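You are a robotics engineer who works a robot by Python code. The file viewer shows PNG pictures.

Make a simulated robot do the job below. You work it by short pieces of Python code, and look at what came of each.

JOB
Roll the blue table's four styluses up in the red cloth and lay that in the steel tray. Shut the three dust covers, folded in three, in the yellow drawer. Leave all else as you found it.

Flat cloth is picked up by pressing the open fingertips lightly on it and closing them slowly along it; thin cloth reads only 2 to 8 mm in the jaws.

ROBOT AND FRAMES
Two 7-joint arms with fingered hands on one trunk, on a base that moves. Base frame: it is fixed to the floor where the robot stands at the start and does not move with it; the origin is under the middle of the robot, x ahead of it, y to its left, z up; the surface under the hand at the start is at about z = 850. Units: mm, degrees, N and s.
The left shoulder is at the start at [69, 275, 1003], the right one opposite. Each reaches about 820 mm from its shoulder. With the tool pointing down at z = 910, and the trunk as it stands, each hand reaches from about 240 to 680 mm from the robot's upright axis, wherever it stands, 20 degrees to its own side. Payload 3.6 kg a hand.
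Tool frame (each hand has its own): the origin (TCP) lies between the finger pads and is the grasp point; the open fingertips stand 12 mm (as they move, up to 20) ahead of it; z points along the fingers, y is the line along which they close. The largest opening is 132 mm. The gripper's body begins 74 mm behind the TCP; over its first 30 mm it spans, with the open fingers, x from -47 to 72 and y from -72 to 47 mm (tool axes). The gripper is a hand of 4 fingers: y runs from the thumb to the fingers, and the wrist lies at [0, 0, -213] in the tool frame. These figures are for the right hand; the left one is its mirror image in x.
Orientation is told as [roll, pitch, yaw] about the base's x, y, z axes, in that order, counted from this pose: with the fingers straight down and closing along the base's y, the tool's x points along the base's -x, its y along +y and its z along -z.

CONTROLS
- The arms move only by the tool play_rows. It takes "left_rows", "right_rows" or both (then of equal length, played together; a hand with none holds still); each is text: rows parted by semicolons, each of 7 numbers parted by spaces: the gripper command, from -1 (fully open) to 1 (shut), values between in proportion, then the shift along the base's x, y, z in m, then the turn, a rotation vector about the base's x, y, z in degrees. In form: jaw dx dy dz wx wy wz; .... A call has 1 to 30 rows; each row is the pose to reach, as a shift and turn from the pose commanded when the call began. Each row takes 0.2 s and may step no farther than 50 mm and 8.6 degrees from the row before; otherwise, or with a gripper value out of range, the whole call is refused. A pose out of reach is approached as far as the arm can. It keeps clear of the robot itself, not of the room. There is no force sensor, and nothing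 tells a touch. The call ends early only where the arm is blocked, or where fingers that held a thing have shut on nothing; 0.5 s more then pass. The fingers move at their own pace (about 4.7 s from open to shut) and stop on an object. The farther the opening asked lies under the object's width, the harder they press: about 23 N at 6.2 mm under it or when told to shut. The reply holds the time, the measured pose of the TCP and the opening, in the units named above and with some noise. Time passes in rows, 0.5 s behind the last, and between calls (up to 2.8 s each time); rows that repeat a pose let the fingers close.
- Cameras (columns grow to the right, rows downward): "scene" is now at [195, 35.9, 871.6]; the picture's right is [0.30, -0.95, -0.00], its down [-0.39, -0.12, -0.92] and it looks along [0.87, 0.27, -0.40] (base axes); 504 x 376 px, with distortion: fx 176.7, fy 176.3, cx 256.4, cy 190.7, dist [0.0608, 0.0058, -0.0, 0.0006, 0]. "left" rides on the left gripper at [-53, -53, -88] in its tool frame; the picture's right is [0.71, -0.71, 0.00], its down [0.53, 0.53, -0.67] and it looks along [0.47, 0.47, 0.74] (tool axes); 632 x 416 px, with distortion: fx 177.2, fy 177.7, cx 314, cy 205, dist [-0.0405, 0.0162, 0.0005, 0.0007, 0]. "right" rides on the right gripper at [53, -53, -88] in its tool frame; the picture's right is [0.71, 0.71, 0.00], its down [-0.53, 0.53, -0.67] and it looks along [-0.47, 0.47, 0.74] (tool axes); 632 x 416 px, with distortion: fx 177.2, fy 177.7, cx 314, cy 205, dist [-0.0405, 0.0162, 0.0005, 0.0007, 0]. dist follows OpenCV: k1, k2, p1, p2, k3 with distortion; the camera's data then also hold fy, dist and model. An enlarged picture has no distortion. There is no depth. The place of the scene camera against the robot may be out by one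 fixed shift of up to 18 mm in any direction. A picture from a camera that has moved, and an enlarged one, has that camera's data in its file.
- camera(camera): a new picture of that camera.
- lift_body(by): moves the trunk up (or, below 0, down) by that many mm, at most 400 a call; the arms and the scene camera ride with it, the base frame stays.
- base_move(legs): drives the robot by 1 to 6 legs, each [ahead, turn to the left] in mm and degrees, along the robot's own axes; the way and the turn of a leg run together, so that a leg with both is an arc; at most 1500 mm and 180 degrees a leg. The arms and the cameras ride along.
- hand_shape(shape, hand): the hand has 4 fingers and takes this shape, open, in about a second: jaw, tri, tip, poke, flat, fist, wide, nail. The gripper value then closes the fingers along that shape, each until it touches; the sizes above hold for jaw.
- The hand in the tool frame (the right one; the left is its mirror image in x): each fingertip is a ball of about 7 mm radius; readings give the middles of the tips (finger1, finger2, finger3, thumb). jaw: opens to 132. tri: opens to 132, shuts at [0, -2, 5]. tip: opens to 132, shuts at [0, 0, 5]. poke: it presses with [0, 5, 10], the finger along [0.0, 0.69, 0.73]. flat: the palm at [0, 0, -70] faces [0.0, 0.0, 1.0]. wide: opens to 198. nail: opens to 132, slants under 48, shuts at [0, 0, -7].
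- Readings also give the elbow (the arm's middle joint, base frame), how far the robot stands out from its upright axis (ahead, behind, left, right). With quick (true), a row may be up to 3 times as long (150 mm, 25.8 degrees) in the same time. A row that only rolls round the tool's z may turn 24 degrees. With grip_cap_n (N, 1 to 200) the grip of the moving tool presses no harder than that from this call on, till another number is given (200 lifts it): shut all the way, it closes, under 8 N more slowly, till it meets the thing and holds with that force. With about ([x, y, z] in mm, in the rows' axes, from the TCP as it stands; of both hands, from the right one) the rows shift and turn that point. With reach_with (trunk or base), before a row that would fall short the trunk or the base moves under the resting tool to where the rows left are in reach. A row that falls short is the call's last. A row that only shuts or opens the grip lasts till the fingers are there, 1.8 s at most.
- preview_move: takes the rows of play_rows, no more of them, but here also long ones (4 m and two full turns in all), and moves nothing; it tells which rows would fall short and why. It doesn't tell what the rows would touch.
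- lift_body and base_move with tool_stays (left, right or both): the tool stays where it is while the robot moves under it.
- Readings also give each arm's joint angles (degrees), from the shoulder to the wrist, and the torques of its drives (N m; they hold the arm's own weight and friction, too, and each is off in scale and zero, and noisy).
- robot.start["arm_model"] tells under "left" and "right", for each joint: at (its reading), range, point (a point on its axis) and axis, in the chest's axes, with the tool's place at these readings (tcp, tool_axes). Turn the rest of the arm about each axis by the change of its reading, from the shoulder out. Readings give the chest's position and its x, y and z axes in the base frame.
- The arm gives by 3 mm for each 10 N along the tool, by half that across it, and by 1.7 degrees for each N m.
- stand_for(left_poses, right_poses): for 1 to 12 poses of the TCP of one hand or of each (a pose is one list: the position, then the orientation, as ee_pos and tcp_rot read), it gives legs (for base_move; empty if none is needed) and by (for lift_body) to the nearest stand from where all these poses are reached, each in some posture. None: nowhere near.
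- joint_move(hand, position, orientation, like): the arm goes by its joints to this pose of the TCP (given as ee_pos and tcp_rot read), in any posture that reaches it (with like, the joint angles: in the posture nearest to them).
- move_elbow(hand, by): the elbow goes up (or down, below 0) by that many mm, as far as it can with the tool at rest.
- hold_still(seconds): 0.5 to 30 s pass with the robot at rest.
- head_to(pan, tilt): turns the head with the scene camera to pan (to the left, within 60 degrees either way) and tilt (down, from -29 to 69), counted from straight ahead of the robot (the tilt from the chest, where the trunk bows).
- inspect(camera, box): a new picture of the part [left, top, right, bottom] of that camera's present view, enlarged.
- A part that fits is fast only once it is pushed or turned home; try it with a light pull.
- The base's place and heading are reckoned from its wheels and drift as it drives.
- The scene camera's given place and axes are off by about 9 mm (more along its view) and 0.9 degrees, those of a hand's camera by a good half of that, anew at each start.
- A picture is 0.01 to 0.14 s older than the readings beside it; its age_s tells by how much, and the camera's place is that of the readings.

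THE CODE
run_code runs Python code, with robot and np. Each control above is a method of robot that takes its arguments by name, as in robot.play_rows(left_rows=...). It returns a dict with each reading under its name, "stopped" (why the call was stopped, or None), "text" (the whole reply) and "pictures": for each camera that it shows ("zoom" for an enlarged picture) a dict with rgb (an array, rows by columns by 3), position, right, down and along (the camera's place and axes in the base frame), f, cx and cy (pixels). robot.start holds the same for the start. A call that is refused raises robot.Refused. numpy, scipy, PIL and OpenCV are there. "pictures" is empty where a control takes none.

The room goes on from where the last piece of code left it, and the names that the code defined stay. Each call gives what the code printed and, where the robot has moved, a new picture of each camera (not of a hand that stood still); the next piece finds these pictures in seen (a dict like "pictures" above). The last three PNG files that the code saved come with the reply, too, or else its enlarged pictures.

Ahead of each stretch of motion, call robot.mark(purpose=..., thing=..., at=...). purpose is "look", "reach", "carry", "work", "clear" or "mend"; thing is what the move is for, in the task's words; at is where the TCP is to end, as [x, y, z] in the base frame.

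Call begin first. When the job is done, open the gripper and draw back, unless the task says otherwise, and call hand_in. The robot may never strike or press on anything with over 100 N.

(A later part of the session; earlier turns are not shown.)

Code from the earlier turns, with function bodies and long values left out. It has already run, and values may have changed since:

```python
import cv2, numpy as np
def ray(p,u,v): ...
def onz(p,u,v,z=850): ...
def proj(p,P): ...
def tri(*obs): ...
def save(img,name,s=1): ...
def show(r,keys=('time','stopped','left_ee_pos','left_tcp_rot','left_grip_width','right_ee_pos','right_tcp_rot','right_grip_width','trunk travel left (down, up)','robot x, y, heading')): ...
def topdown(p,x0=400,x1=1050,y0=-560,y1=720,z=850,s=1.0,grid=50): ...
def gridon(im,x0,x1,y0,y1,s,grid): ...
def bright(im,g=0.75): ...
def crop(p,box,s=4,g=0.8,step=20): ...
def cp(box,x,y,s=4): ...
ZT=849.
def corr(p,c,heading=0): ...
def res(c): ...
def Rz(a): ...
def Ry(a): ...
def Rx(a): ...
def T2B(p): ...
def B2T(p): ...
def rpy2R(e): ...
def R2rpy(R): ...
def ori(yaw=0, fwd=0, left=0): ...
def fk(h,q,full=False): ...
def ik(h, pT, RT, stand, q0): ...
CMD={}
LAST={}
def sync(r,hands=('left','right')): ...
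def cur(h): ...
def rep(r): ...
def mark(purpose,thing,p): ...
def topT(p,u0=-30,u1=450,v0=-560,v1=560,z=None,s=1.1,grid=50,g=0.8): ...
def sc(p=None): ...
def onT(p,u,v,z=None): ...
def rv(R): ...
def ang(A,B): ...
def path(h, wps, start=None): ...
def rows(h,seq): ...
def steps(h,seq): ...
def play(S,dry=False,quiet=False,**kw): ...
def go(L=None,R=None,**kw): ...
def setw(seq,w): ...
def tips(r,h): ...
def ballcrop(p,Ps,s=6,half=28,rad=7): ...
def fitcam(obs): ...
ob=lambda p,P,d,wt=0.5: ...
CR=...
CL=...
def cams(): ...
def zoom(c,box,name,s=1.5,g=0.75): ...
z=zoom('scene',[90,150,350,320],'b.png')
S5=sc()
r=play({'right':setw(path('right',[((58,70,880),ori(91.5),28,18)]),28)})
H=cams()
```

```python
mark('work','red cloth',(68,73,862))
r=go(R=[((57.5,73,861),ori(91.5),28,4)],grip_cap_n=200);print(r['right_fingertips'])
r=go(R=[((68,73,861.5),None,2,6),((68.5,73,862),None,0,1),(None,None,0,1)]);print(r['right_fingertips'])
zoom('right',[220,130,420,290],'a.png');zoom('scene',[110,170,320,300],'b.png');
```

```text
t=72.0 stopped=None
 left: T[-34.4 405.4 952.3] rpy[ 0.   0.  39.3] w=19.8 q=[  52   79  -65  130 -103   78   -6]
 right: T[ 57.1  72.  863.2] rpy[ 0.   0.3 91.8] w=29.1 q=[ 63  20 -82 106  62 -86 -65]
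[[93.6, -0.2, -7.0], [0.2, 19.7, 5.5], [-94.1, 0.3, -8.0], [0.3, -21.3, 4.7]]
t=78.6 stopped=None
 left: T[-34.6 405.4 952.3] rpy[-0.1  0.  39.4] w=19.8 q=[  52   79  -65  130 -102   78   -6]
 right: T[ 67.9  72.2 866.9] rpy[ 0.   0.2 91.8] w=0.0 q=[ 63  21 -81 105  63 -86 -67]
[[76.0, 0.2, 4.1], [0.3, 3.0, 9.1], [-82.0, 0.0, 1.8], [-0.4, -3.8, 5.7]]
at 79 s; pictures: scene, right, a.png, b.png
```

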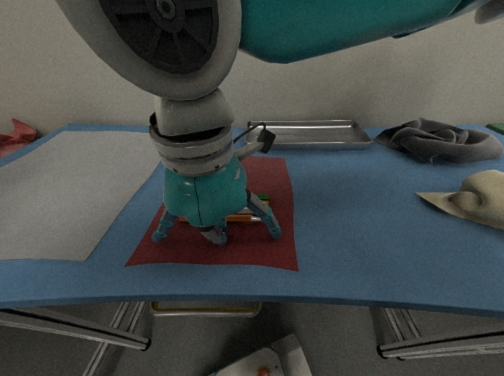

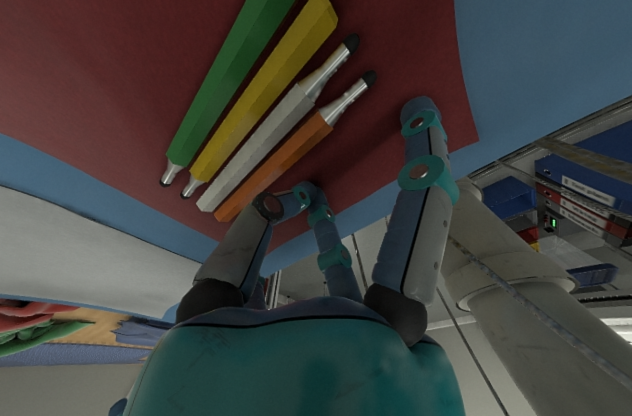

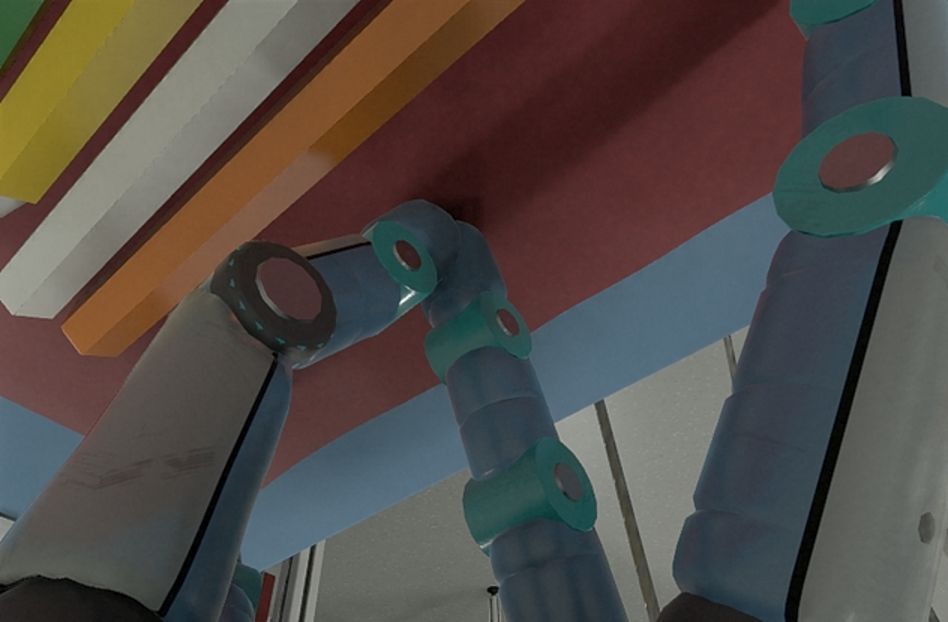

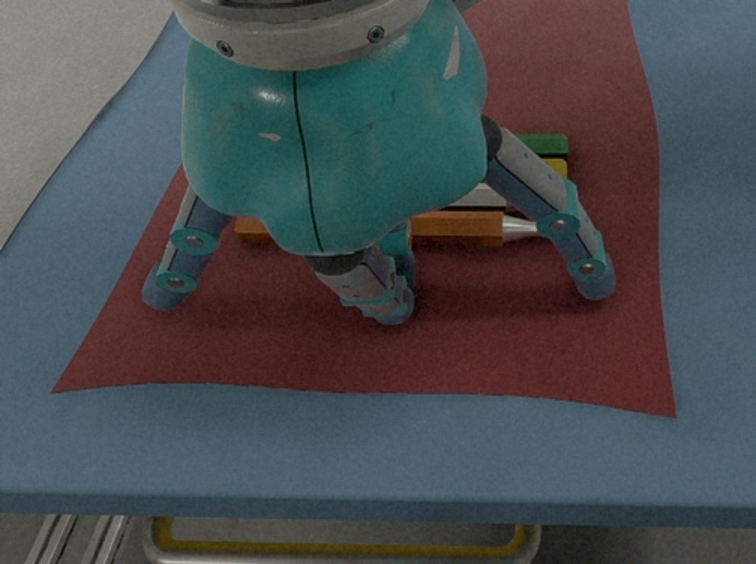

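```python
mark('mend','red cloth',(60,73,859))
r=go(R=[((64,73,873),None,0,2),((60,73,873),None,32,3),((60,73,871),None,32,2),((60,73,858.5),None,32,4)]);print(r['right_fingertips'],r['right_joint torques'])
pA=zoom('right',[220,130,420,290],'a.png')
r=go(R=[((66,73,858.5),None,20,6)]);print(r['right_fingertips'],r['right_joint torques'])
zoom('right',[220,130,420,290],'b.png');zoom('scene',[110,170,320,300],'c.png');
```

```text
t=82.1 stopped=None
 left: T[-34.5 405.5 952.1] rpy[ 0.   0.  39.4] w=19.8 q=[  51   79  -65  130 -103   78   -6]
 right: T[ 59.9  72.7 863.3] rpy[-0.1  0.3 91.7] w=33.3 q=[ 63  21 -82 105  62 -86 -66]
[[96.3, 0.0, -9.6], [-0.1, 22.7, 5.0], [-93.2, 0.3, -5.6], [0.0, -21.3, 4.6]] [9.7, 1.17, 2.94, 0.98, -0.24, 0.54, -0.05]
t=84.0 stopped=None
 left: T[-34.2 405.8 951.8] rpy[ 0.   0.  39.4] w=19.8 q=[  52   79  -65  130 -102   78   -6]
 right: T[ 66.7  73.4 861.1] rpy[-0.2  0.3 91.7] w=19.8 q=[ 63  21 -82 104  62 -85 -67]
[[94.6, 0.6, -7.2], [-0.5, 10.3, 1.0], [-93.0, 0.4, -7.1], [-0.2, -11.6, 3.1]] [9.43, 0.07, 3.57, 2.33, 0.45, 0.58, -0.12]
at 84 s; pictures: scene, right, a.png, b.png, c.png
```

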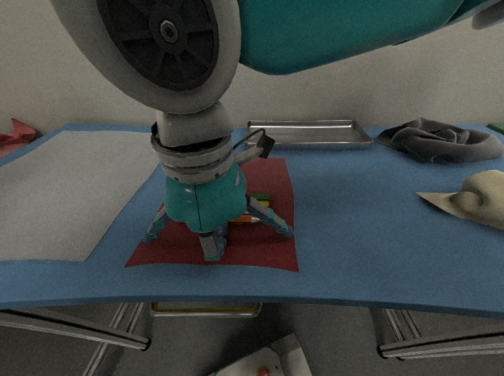

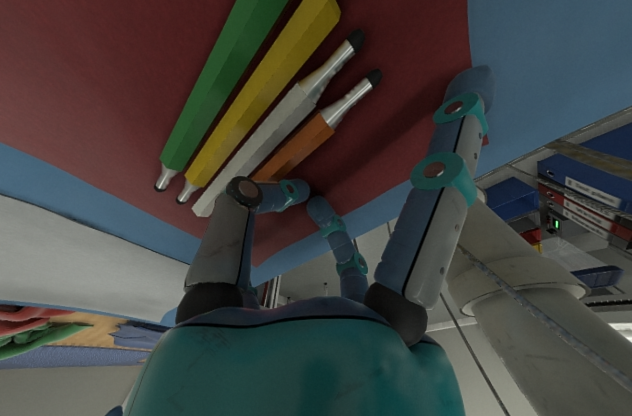

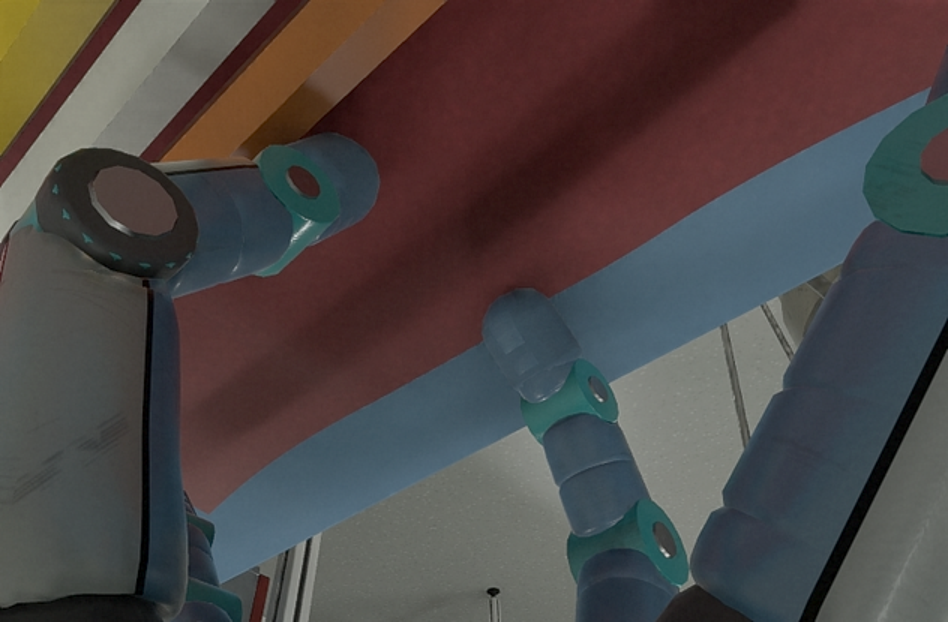

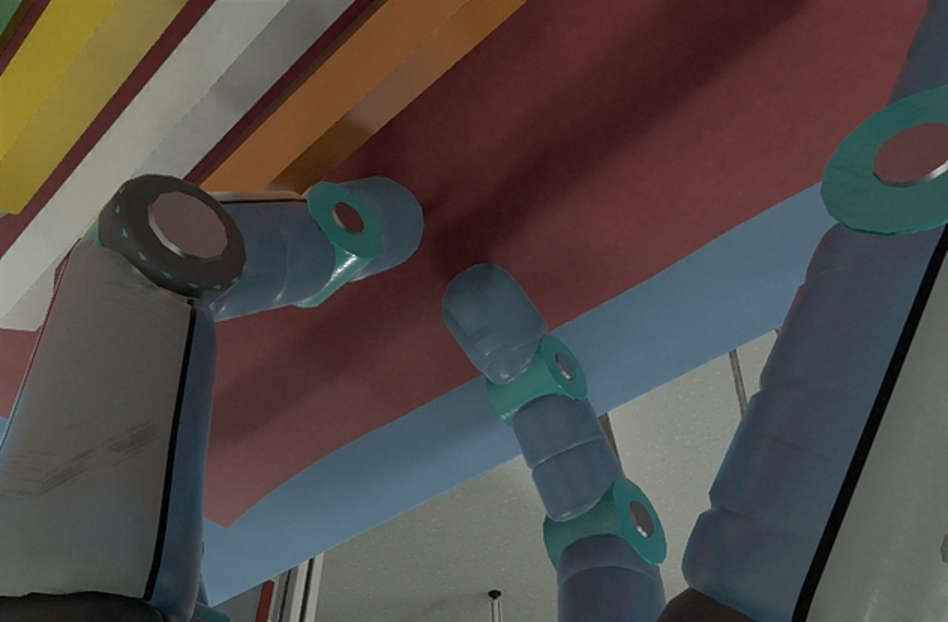

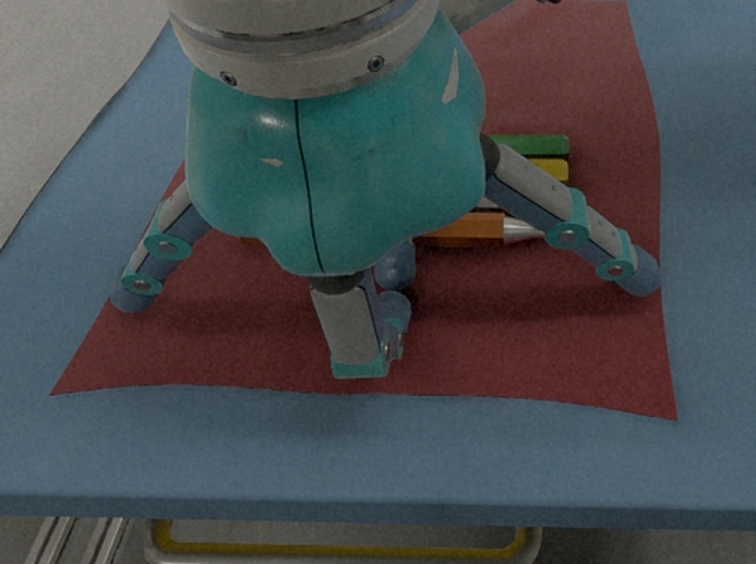

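```python
def tcp_for(ball,R,w,side=+1): return np.array(ball,float)-R@np.array([0,side*(w/2+7),5.])
Rt=ori(91.5,14)
wp=[((66,73,872),None,20,2),(tcp_for((38,73,868),Rt,60),Rt,60,4),(None,None,60,1),(tcp_for((38,73,857.8),Rt,60),Rt,60,4)]
go(R=wp,dry=True)
r=go(R=wp);print(r['right_fingertips'],B2T(tips(r,'right')[1]))
zoom('right',[220,130,420,290],'a.png')
r=go(R=[(tcp_for((53,73,857.8),Rt,60),Rt,60,8)]);print(r['right_fingertips'],B2T(tips(r,'right')[1]))
zoom('right',[220,130,420,290],'b.png');zoom('scene',[110,170,320,300],'c.png');
```

```text
preview: every row is in reach
right fingertips at the last pose, as now bent (base frame): [[569.0, 55.0, 878.0], [552.0, 145.0, 870.0], [543.0, 236.0, 876.0], [566.0, 147.0, 872.0]]
t=86.9 stopped=None
 left: T[-34.2 405.9 952. ] rpy[-0.1  0.  39.4] w=19.8 q=[  52   79  -65  130 -102   78   -6]
 right: T[ 72.6  73.9 872.3] rpy[-13.7   0.5  91.7] w=60.2 q=[ 66  18 -87 109  52 -92 -57]
[[95.9, -0.1, -10.0], [-0.1, 37.5, 5.2], [-96.6, 0.5, -9.0], [-0.5, -36.5, 4.9]] [ 37.4  72.9 858.4]
t=89.0 stopped=None
 left: T[-34.1 405.8 952. ] rpy[ 0.   0.  39.4] w=19.8 q=[  52   79  -65  130 -102   78   -6]
 right: T[ 87.7  74.1 872.4] rpy[-13.8   0.5  91.7] w=59.5 q=[ 67  19 -86 108  52 -90 -59]
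[[95.9, -0.1, -10.0], [0.1, 35.4, 5.0], [-96.6, 0.5, -9.0], [-0.5, -36.5, 4.9]] [ 54.6  72.9 859.1]
at 89 s; pictures: scene, right, a.png, b.png, c.png
```

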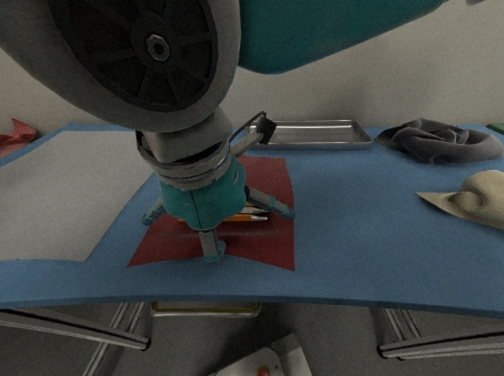

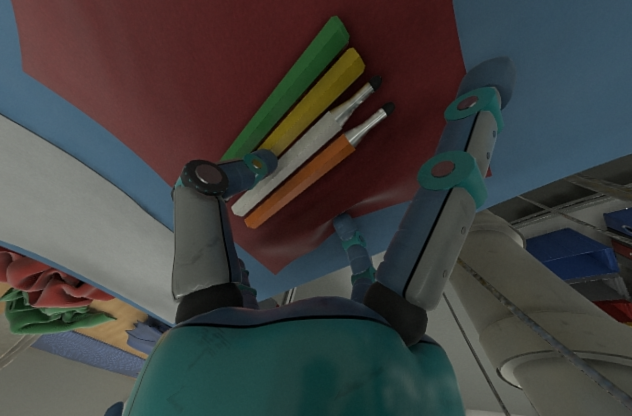

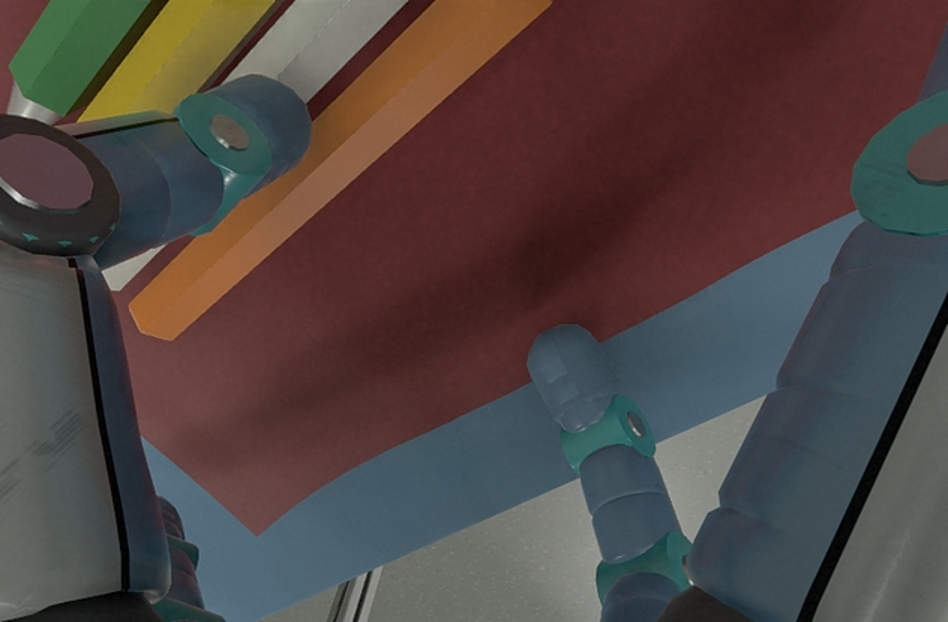

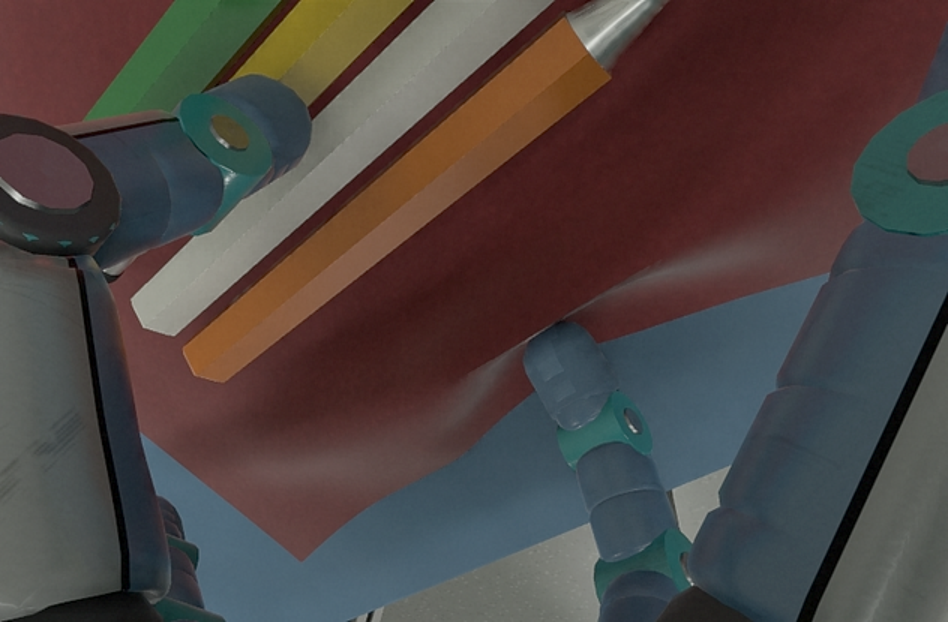

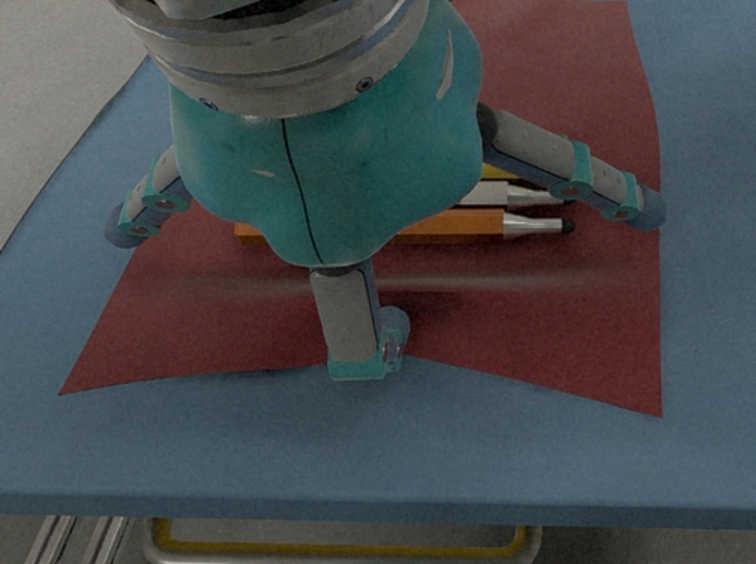

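```python
def balls(near,far,v,yaw=91.5):
    n=np.array([near[0],v,near[1]]);f=np.array([far[0],v,far[1]]);d=f-n
    t=np.degrees(np.arctan2(d[2],d[0]));R=ori(yaw,t);w=np.linalg.norm(d)-14
    return (n+f)/2-R@np.array([0,0,5.]),R,w
mark('work','red cloth',(72,73,864))
wp=[(*balls((55,858),(105,873),73),4),(*balls((57,858),(91,870),73),4),(*balls((59,858),(84,861),73),4)]
go(R=wp,dry=True)
r=go(R=wp);print(r['right_fingertips'],[B2T(t) for t in tips(r,'right')])
zoom('right',[220,130,420,290],'a.png');zoom('scene',[110,170,320,300],'c.png');
```

```text
preview: every row is in reach
right fingertips at the last pose, as now bent (base frame): [[568.0, 50.0, 875.0], [521.0, 140.0, 855.0], [541.0, 240.0, 873.0], [592.0, 150.0, 864.0]]
t=91.9 stopped=None
 left: T[-34.2 405.9 951.9] rpy[ 0.   0.  39.4] w=19.8 q=[  52   79  -65  130 -102   78   -6]
 right: T[ 70.9  72.7 865.2] rpy[-7.   0.1 91.7] w=13.1 q=[ 65  20 -85 107  57 -87 -62]
[[88.7, -0.2, -2.7], [-0.3, 5.3, 1.1], [-92.4, 0.3, -6.6], [0.0, -6.7, 2.2]] [array([ 73.4, -15.9, 868.1]), array([ 65.7,  72.9, 863.5]), array([ 67. , 165.1, 871.6]), array([ 77.8,  72.9, 863.8])]
at 92 s; pictures: scene, right, a.png, c.png
```

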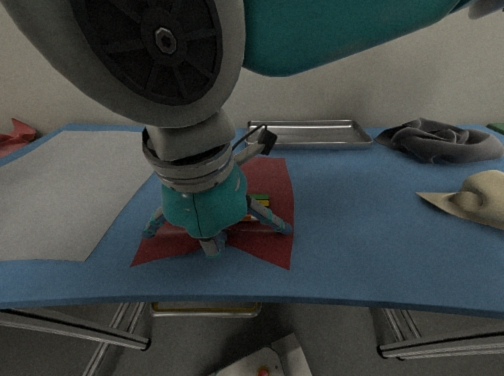

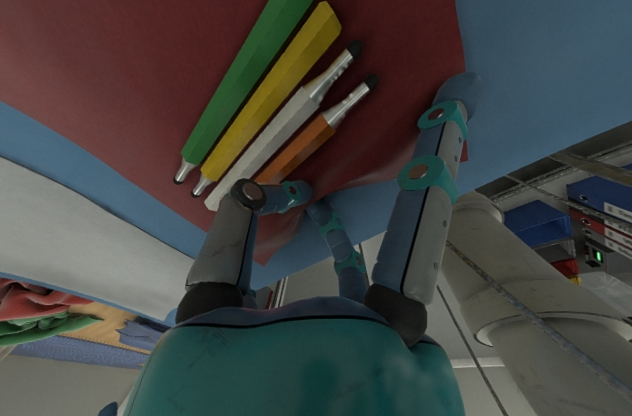

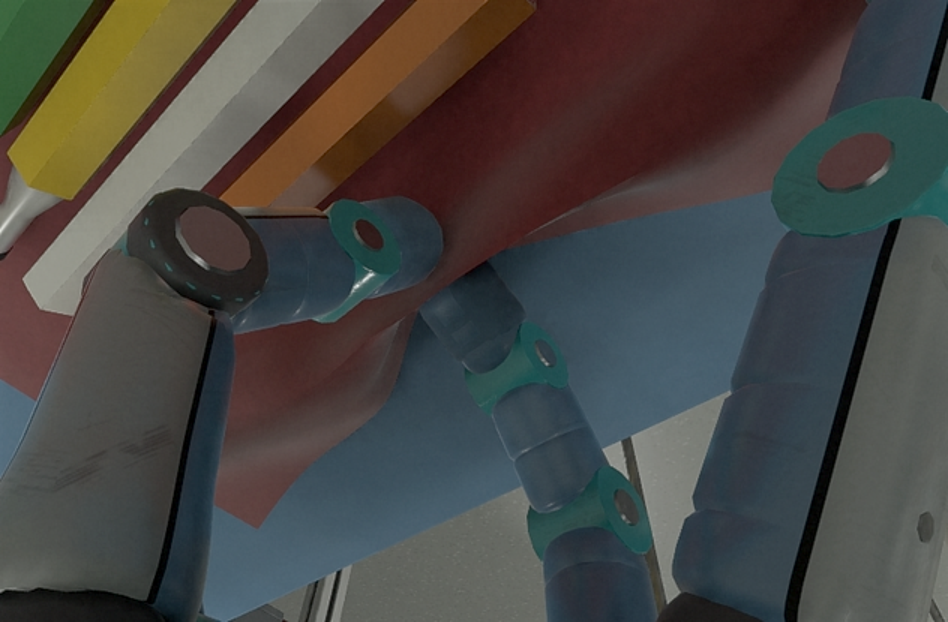

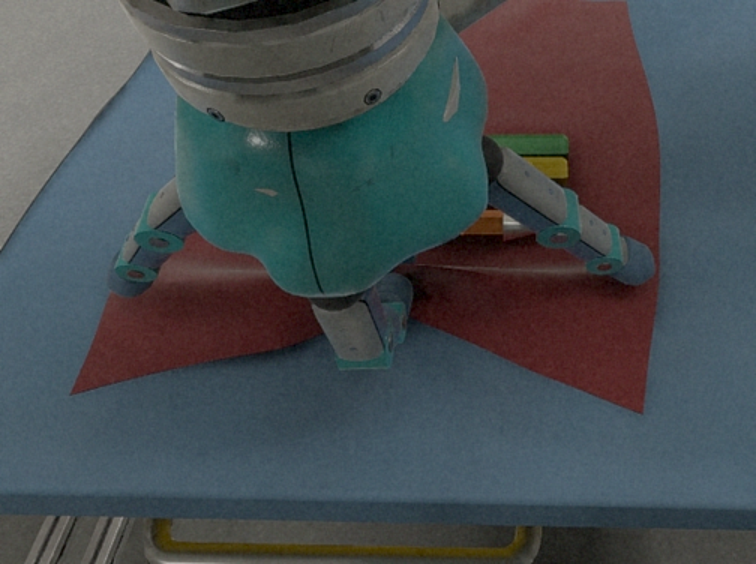

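```python
r=go(R=[(None,None,0,1)]);print(r['right_fingertips'])
r=go(R=[((78,73,885),ori(91.5,4),0,4),((100,73,900),ori(91.5,-6),0,5)]);print(r['right_fingertips'])
zoom('right',[150,60,480,300],'a.png');zoom('scene',[100,150,330,310],'c.png');
```

```text
t=93.4 stopped=None
 left: T[-34.1 405.8 951.9] rpy[ 0.   0.  39.4] w=19.8 q=[  52   79  -65  130 -102   78   -6]
 right: T[ 70.6  72.3 865. ] rpy[-7.1  0.1 91.7] w=11.2 q=[ 64  20 -85 107  57 -87 -61]
[[79.0, -0.4, 2.3], [-0.4, 4.2, 1.6], [-76.1, 0.3, 3.8], [-0.3, -6.8, 3.6]]
t=95.6 stopped=None
 left: T[-34.1 405.9 951.9] rpy[-0.1  0.  39.4] w=19.8 q=[  52   79  -65  130 -102   78   -6]
 right: T[ 99.9  72.1 900.4] rpy[ 5.8 -0.3 91.7] w=11.2 q=[ 66  26 -76 102  74 -85 -76]
[[74.9, 0.1, 3.8], [-0.4, 4.2, 1.6], [-76.1, 0.3, 3.8], [-0.3, -6.8, 3.6]]
at 96 s; pictures: scene, right, a.png, c.png
```

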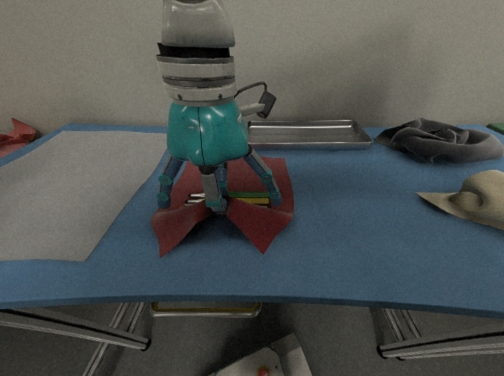

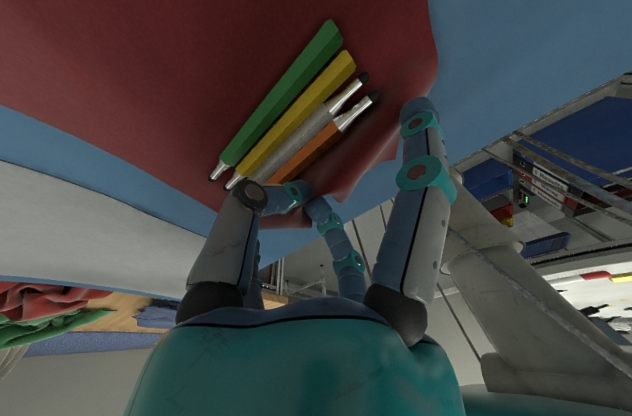

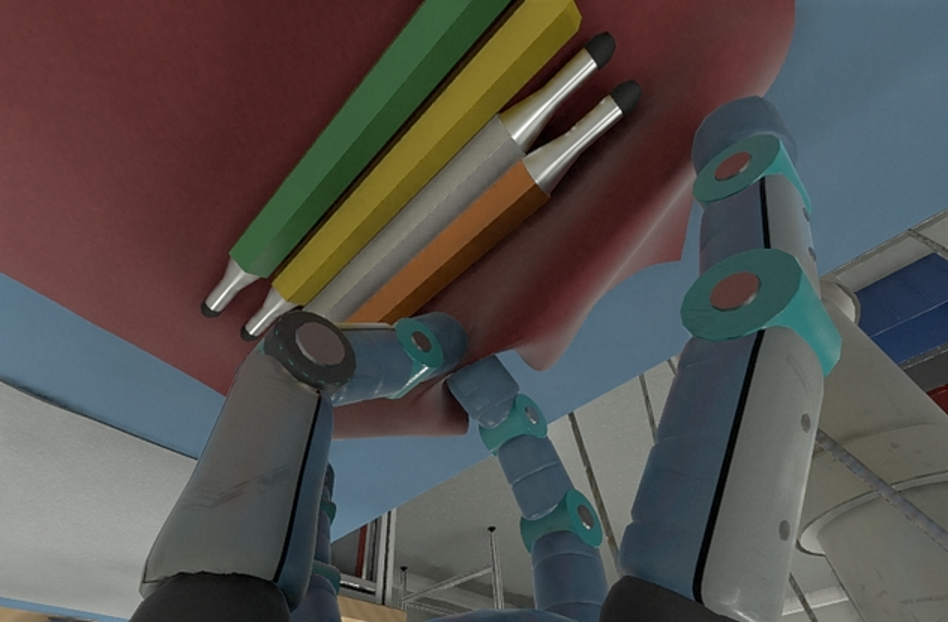

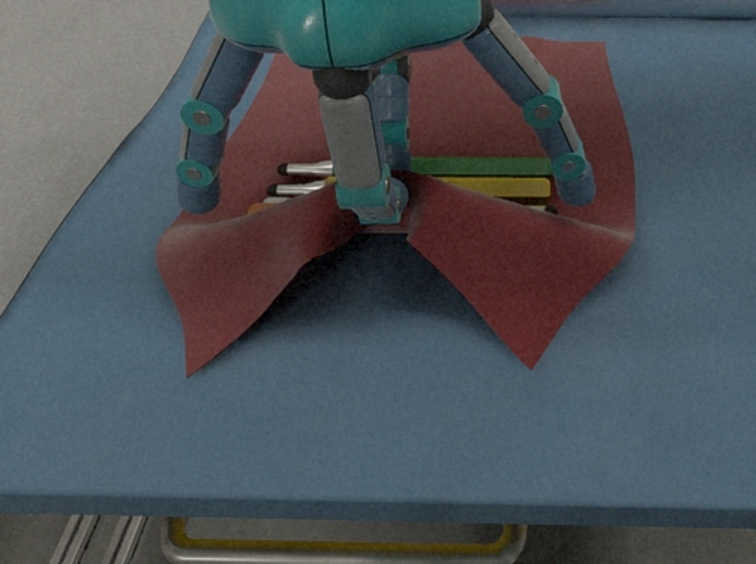

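```python
mark('mend','red cloth',(66,73,868))
r=go(R=[((84,73,890),ori(91.5,0),0,3),((68,73,870),ori(91.5,0),0,4),(None,None,24,1),((66,70,900),None,24,3),((70,-10,935),ori(60),40,6)])
r=robot.hand_shape(shape='tip',hand='left');CMD['left'][2]=132;LAST.update(r)
z=zoom('scene',[100,150,330,310],'c.png');save(topT(z,0,200,-60,210,z=ZT+2,s=3,grid=20),'a.png')
```

```text
t=100.5 stopped=None
 left: T[-34.1 405.9 951.9] rpy[-0.1  0.  39.4] w=19.8 q=[  52   79  -65  130 -102   78   -6]
 right: T[ 69.8 -10.9 934.9] rpy[-0.2  0.2 59.8] w=39.0 q=[ 61  37 -72 127  68 -94 -32]
at 101 s; pictures: scene, right, left, c.png, a.png
```

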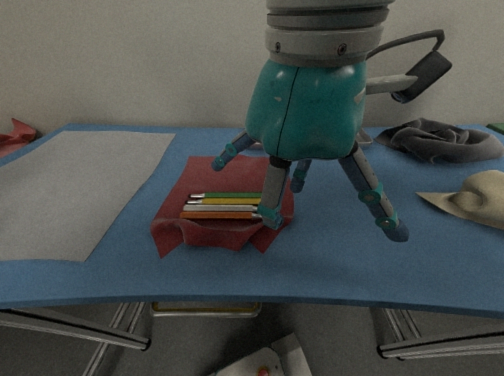

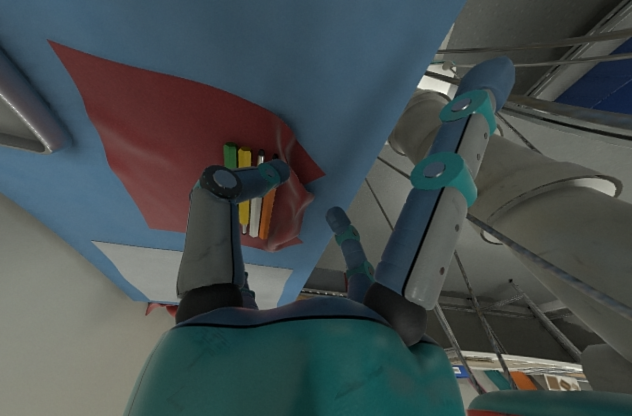

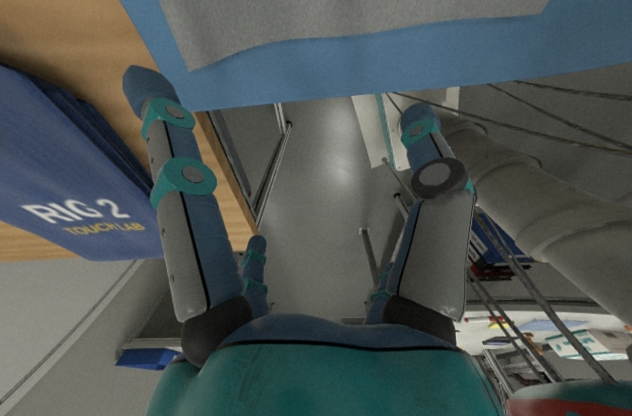

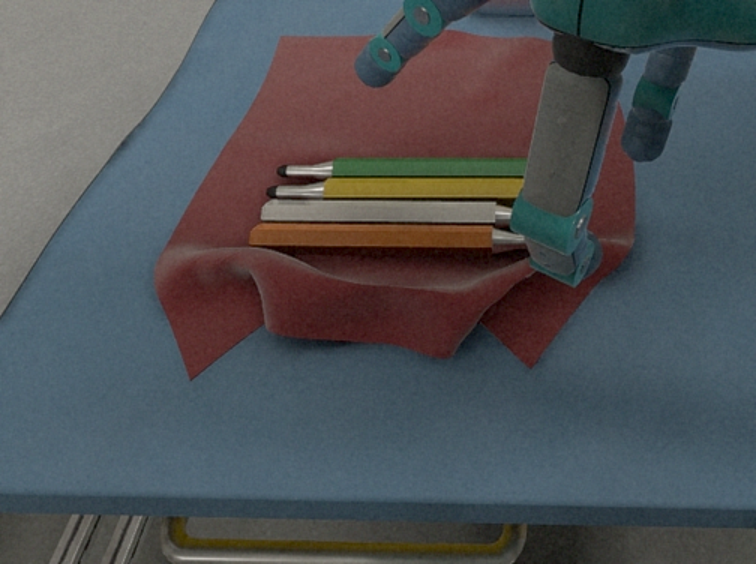

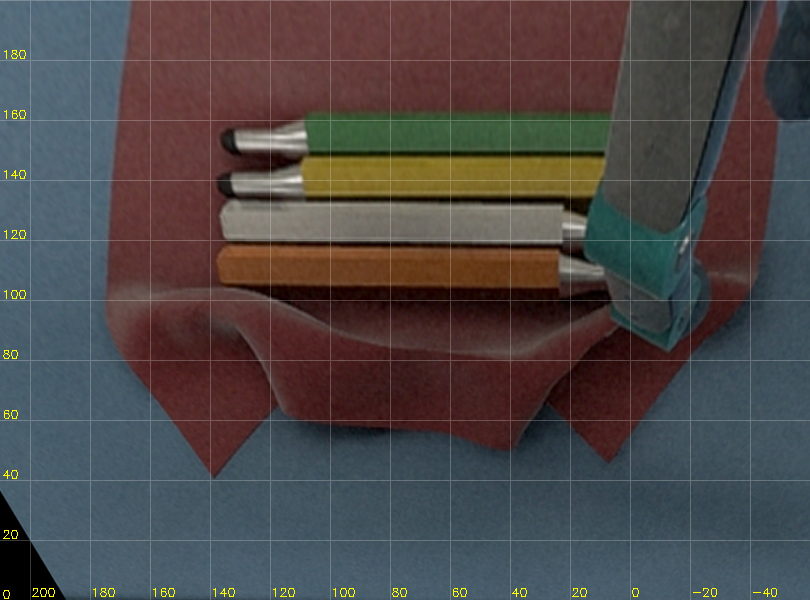

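```python
mark('reach','red cloth',(78,-6,864))
S={'right':setw(path('right',[((76,-10,905),ori(70),36,18)]),36),'left':setw(path('left',[((40,280,940),ori(55),36,8),((76,162,905),ori(70),36,10)]),36)}
play(S,dry=True)
r=play(S);print(r['right_fingertips'],r['left_fingertips'])
H=cams();pR=zoom('right',[170,60,470,290],'a.png');pL=zoom('left',[170,60,470,290],'b.png');z=zoom('scene',[100,150,330,310],'c.png')
```

```text
preview: every row is in reach
left fingertips at the last pose, as now bent (base frame): [[571.0, 323.0, 910.0], [480.0, 251.0, 900.0], [528.0, 140.0, 915.0], [620.0, 218.0, 900.0]]
right fingertips at the last pose, as now bent (base frame): [[548.0, -30.0, 914.0], [544.0, 69.0, 899.0], [593.0, 157.0, 914.0], [597.0, 57.0, 900.0]]
t=105.5 stopped=None
 left: T[ 75.8 161.5 904.9] rpy[ 0.1 -0.1 69.8] w=36.5 q=[  61   26  -72  106 -115   92   49]
 right: T[ 75.8 -10.9 905.3] rpy[ 0.1  0.1 69.8] w=34.9 q=[ 60  37 -76 123  64 -90 -44]
[[96.3, -0.2, -9.2], [-0.1, 23.6, 4.7], [-97.0, -0.1, -10.0], [0.5, -25.0, 4.5]] [[-93.1, 0.5, -6.2], [-0.1, 24.5, 4.3], [96.6, -0.5, -9.3], [0.2, -25.1, 5.0]]
at 105 s; pictures: scene, right, left, a.png, b.png, c.png
```

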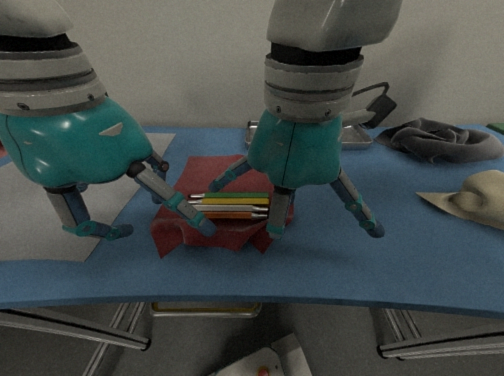

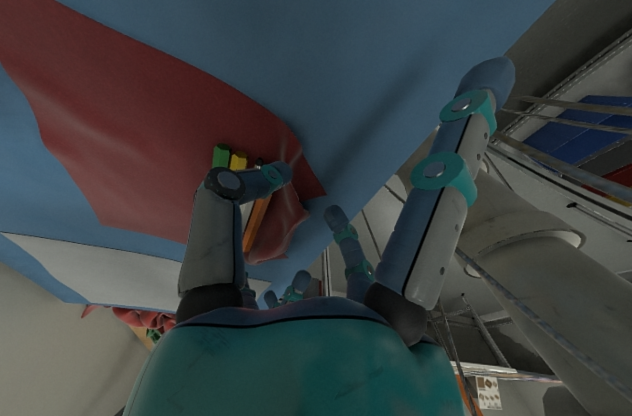

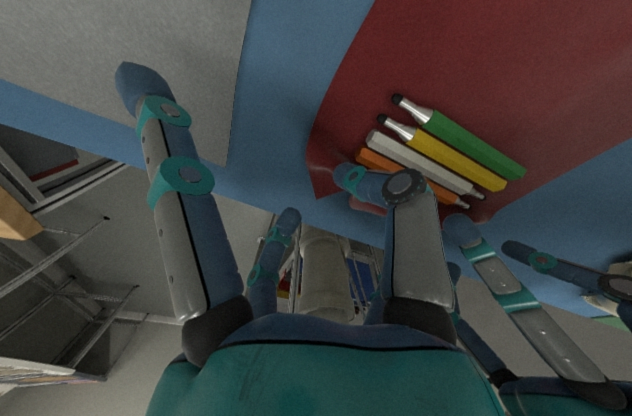

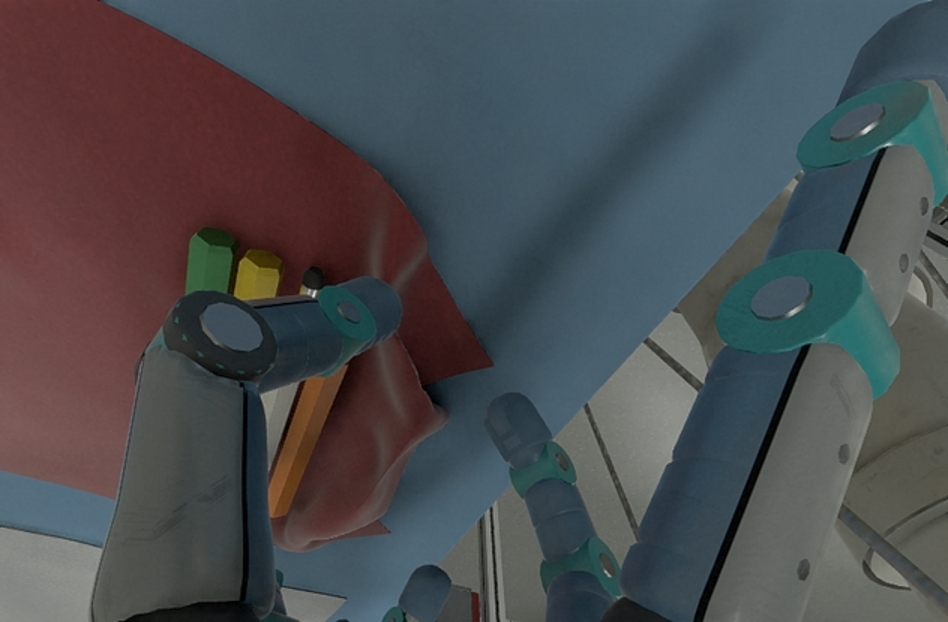

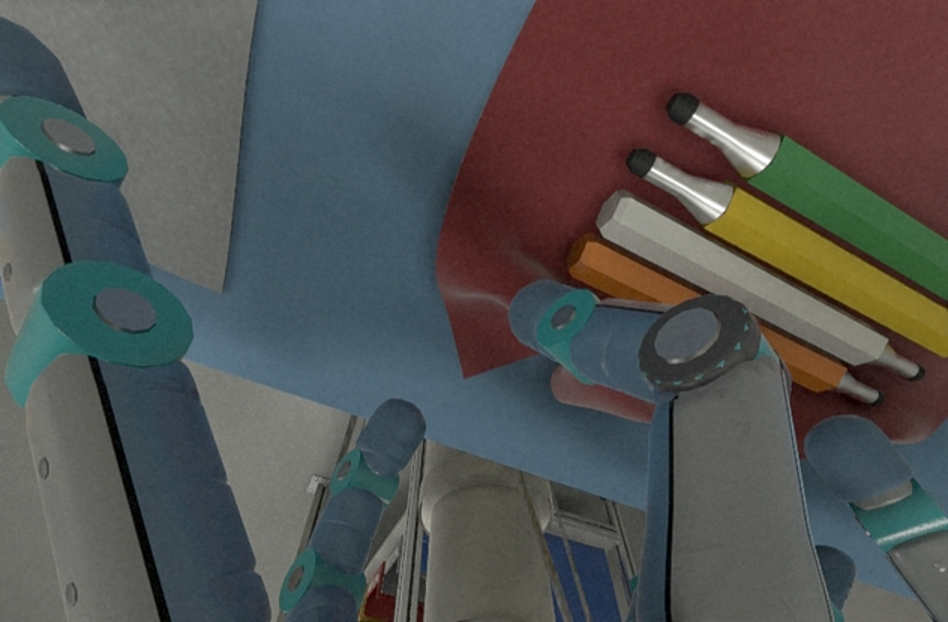

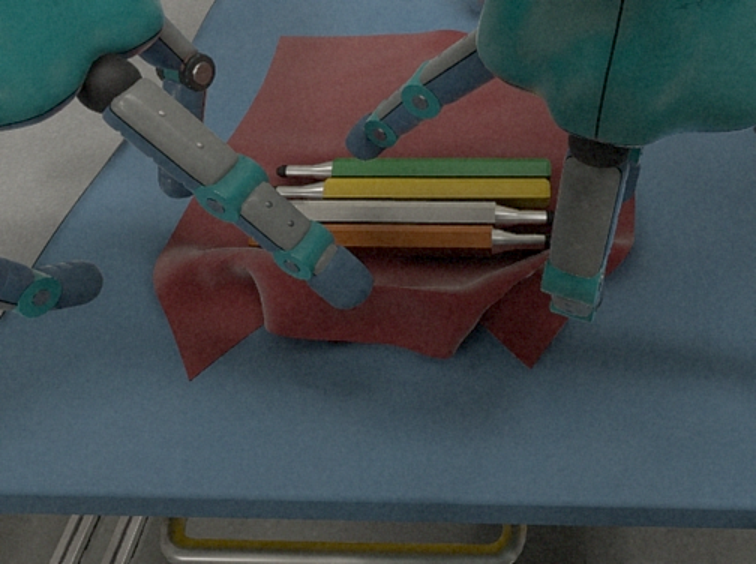

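```python
pRc=corr(pR,CR);pLc=corr(pL,CL)
print('R corner',onT(pRc,493/1.5,366/1.5,851),'edge kink',onT(pRc,428/1.5,250/1.5,855),'green end',onT(pRc,212/1.5,243/1.5,857))
print('L corner',onT(pLc,464/1.5,378/1.5,849),'edge kink',onT(pLc,437/1.5,275/1.5,853),'orange end',onT(pLc,580/1.5,255/1.5,855))
save(topT(pRc,20,160,-70,70,z=855,s=5,grid=10),'a.png');save(topT(pLc,20,160,90,230,z=853,s=5,grid=10),'b.png')
```

```text
R corner [ 46.2  16.8 851. ] edge kink [ 87.6 -18.6 855. ] green end [148.7   5.7 857. ]
L corner [ 35.7 141.1 849. ] edge kink [ 74.6 169.2 853. ] orange end [100.6 131.7 855. ]
at 105 s; pictures: a.png, b.png
```

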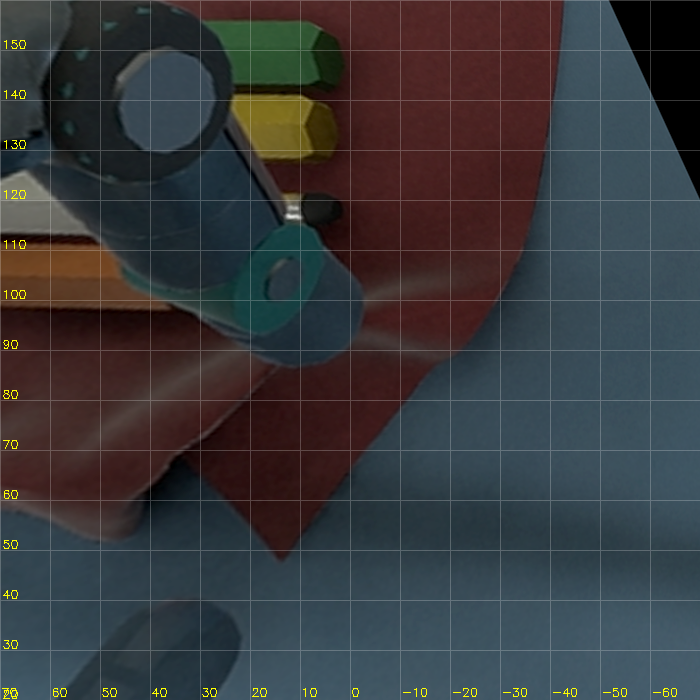

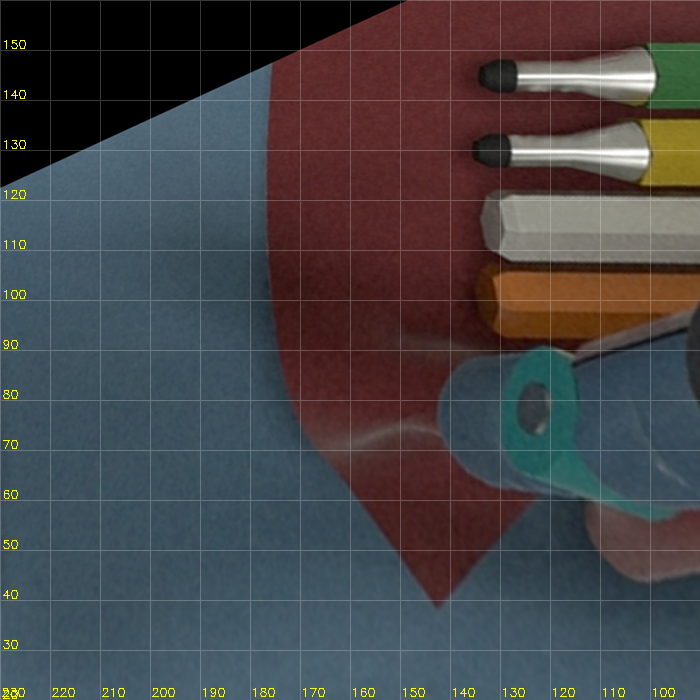

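```python
mark('work','red cloth',(92,-5,864))
Lw=[((80,151,880),ori(80),32,3),((80,151,860.5),None,32,4),((80,151,860.5),None,32,1),((80,151,860.7),None,0,7)]
Rw=[((92,-5,883),ori(68),32,3),((92,-5,863.3),None,32,4),((92,-5,863.3),None,32,1),((92,-5,863.5),None,0,7)]
go(L=Lw,R=Rw,dry=True)
r=go(L=Lw,R=Rw);print(r['right_fingertips'],r['left_fingertips'])
zoom('right',[220,120,420,280],'a.png');zoom('left',[220,120,420,280],'b.png');z=zoom('scene',[100,150,330,310],'c.png')
```

```text
preview: every row is in reach
left fingertips at the last pose, as now bent (base frame): [[561.0, 317.0, 866.0], [532.0, 225.0, 855.0], [550.0, 128.0, 869.0], [581.0, 222.0, 855.0]]
right fingertips at the last pose, as now bent (base frame): [[561.0, -23.0, 873.0], [563.0, 76.0, 859.0], [611.0, 164.0, 874.0], [610.0, 63.0, 859.0]]
t=110.0 stopped=None
 left: T[ 79.9 150.6 861. ] rpy[ 0.  -0.1 79.9] w=8.6 q=[  58   22  -74  100 -120   89   56]
 right: T[ 92.1  -5.6 863.2] rpy[-0.2  0.  68.2] w=11.8 q=[ 57  36 -79 116  60 -86 -48]
[[77.1, 0.4, 2.9], [-0.2, 5.6, 1.2], [-80.9, 0.4, 1.7], [-0.3, -7.6, 2.7]] [[-84.1, -0.2, -0.4], [-0.5, 6.1, 2.0], [81.9, -0.4, 0.9], [0.2, -6.3, 3.0]]
at 110 s; pictures: scene, right, left, a.png, b.png, c.png
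```

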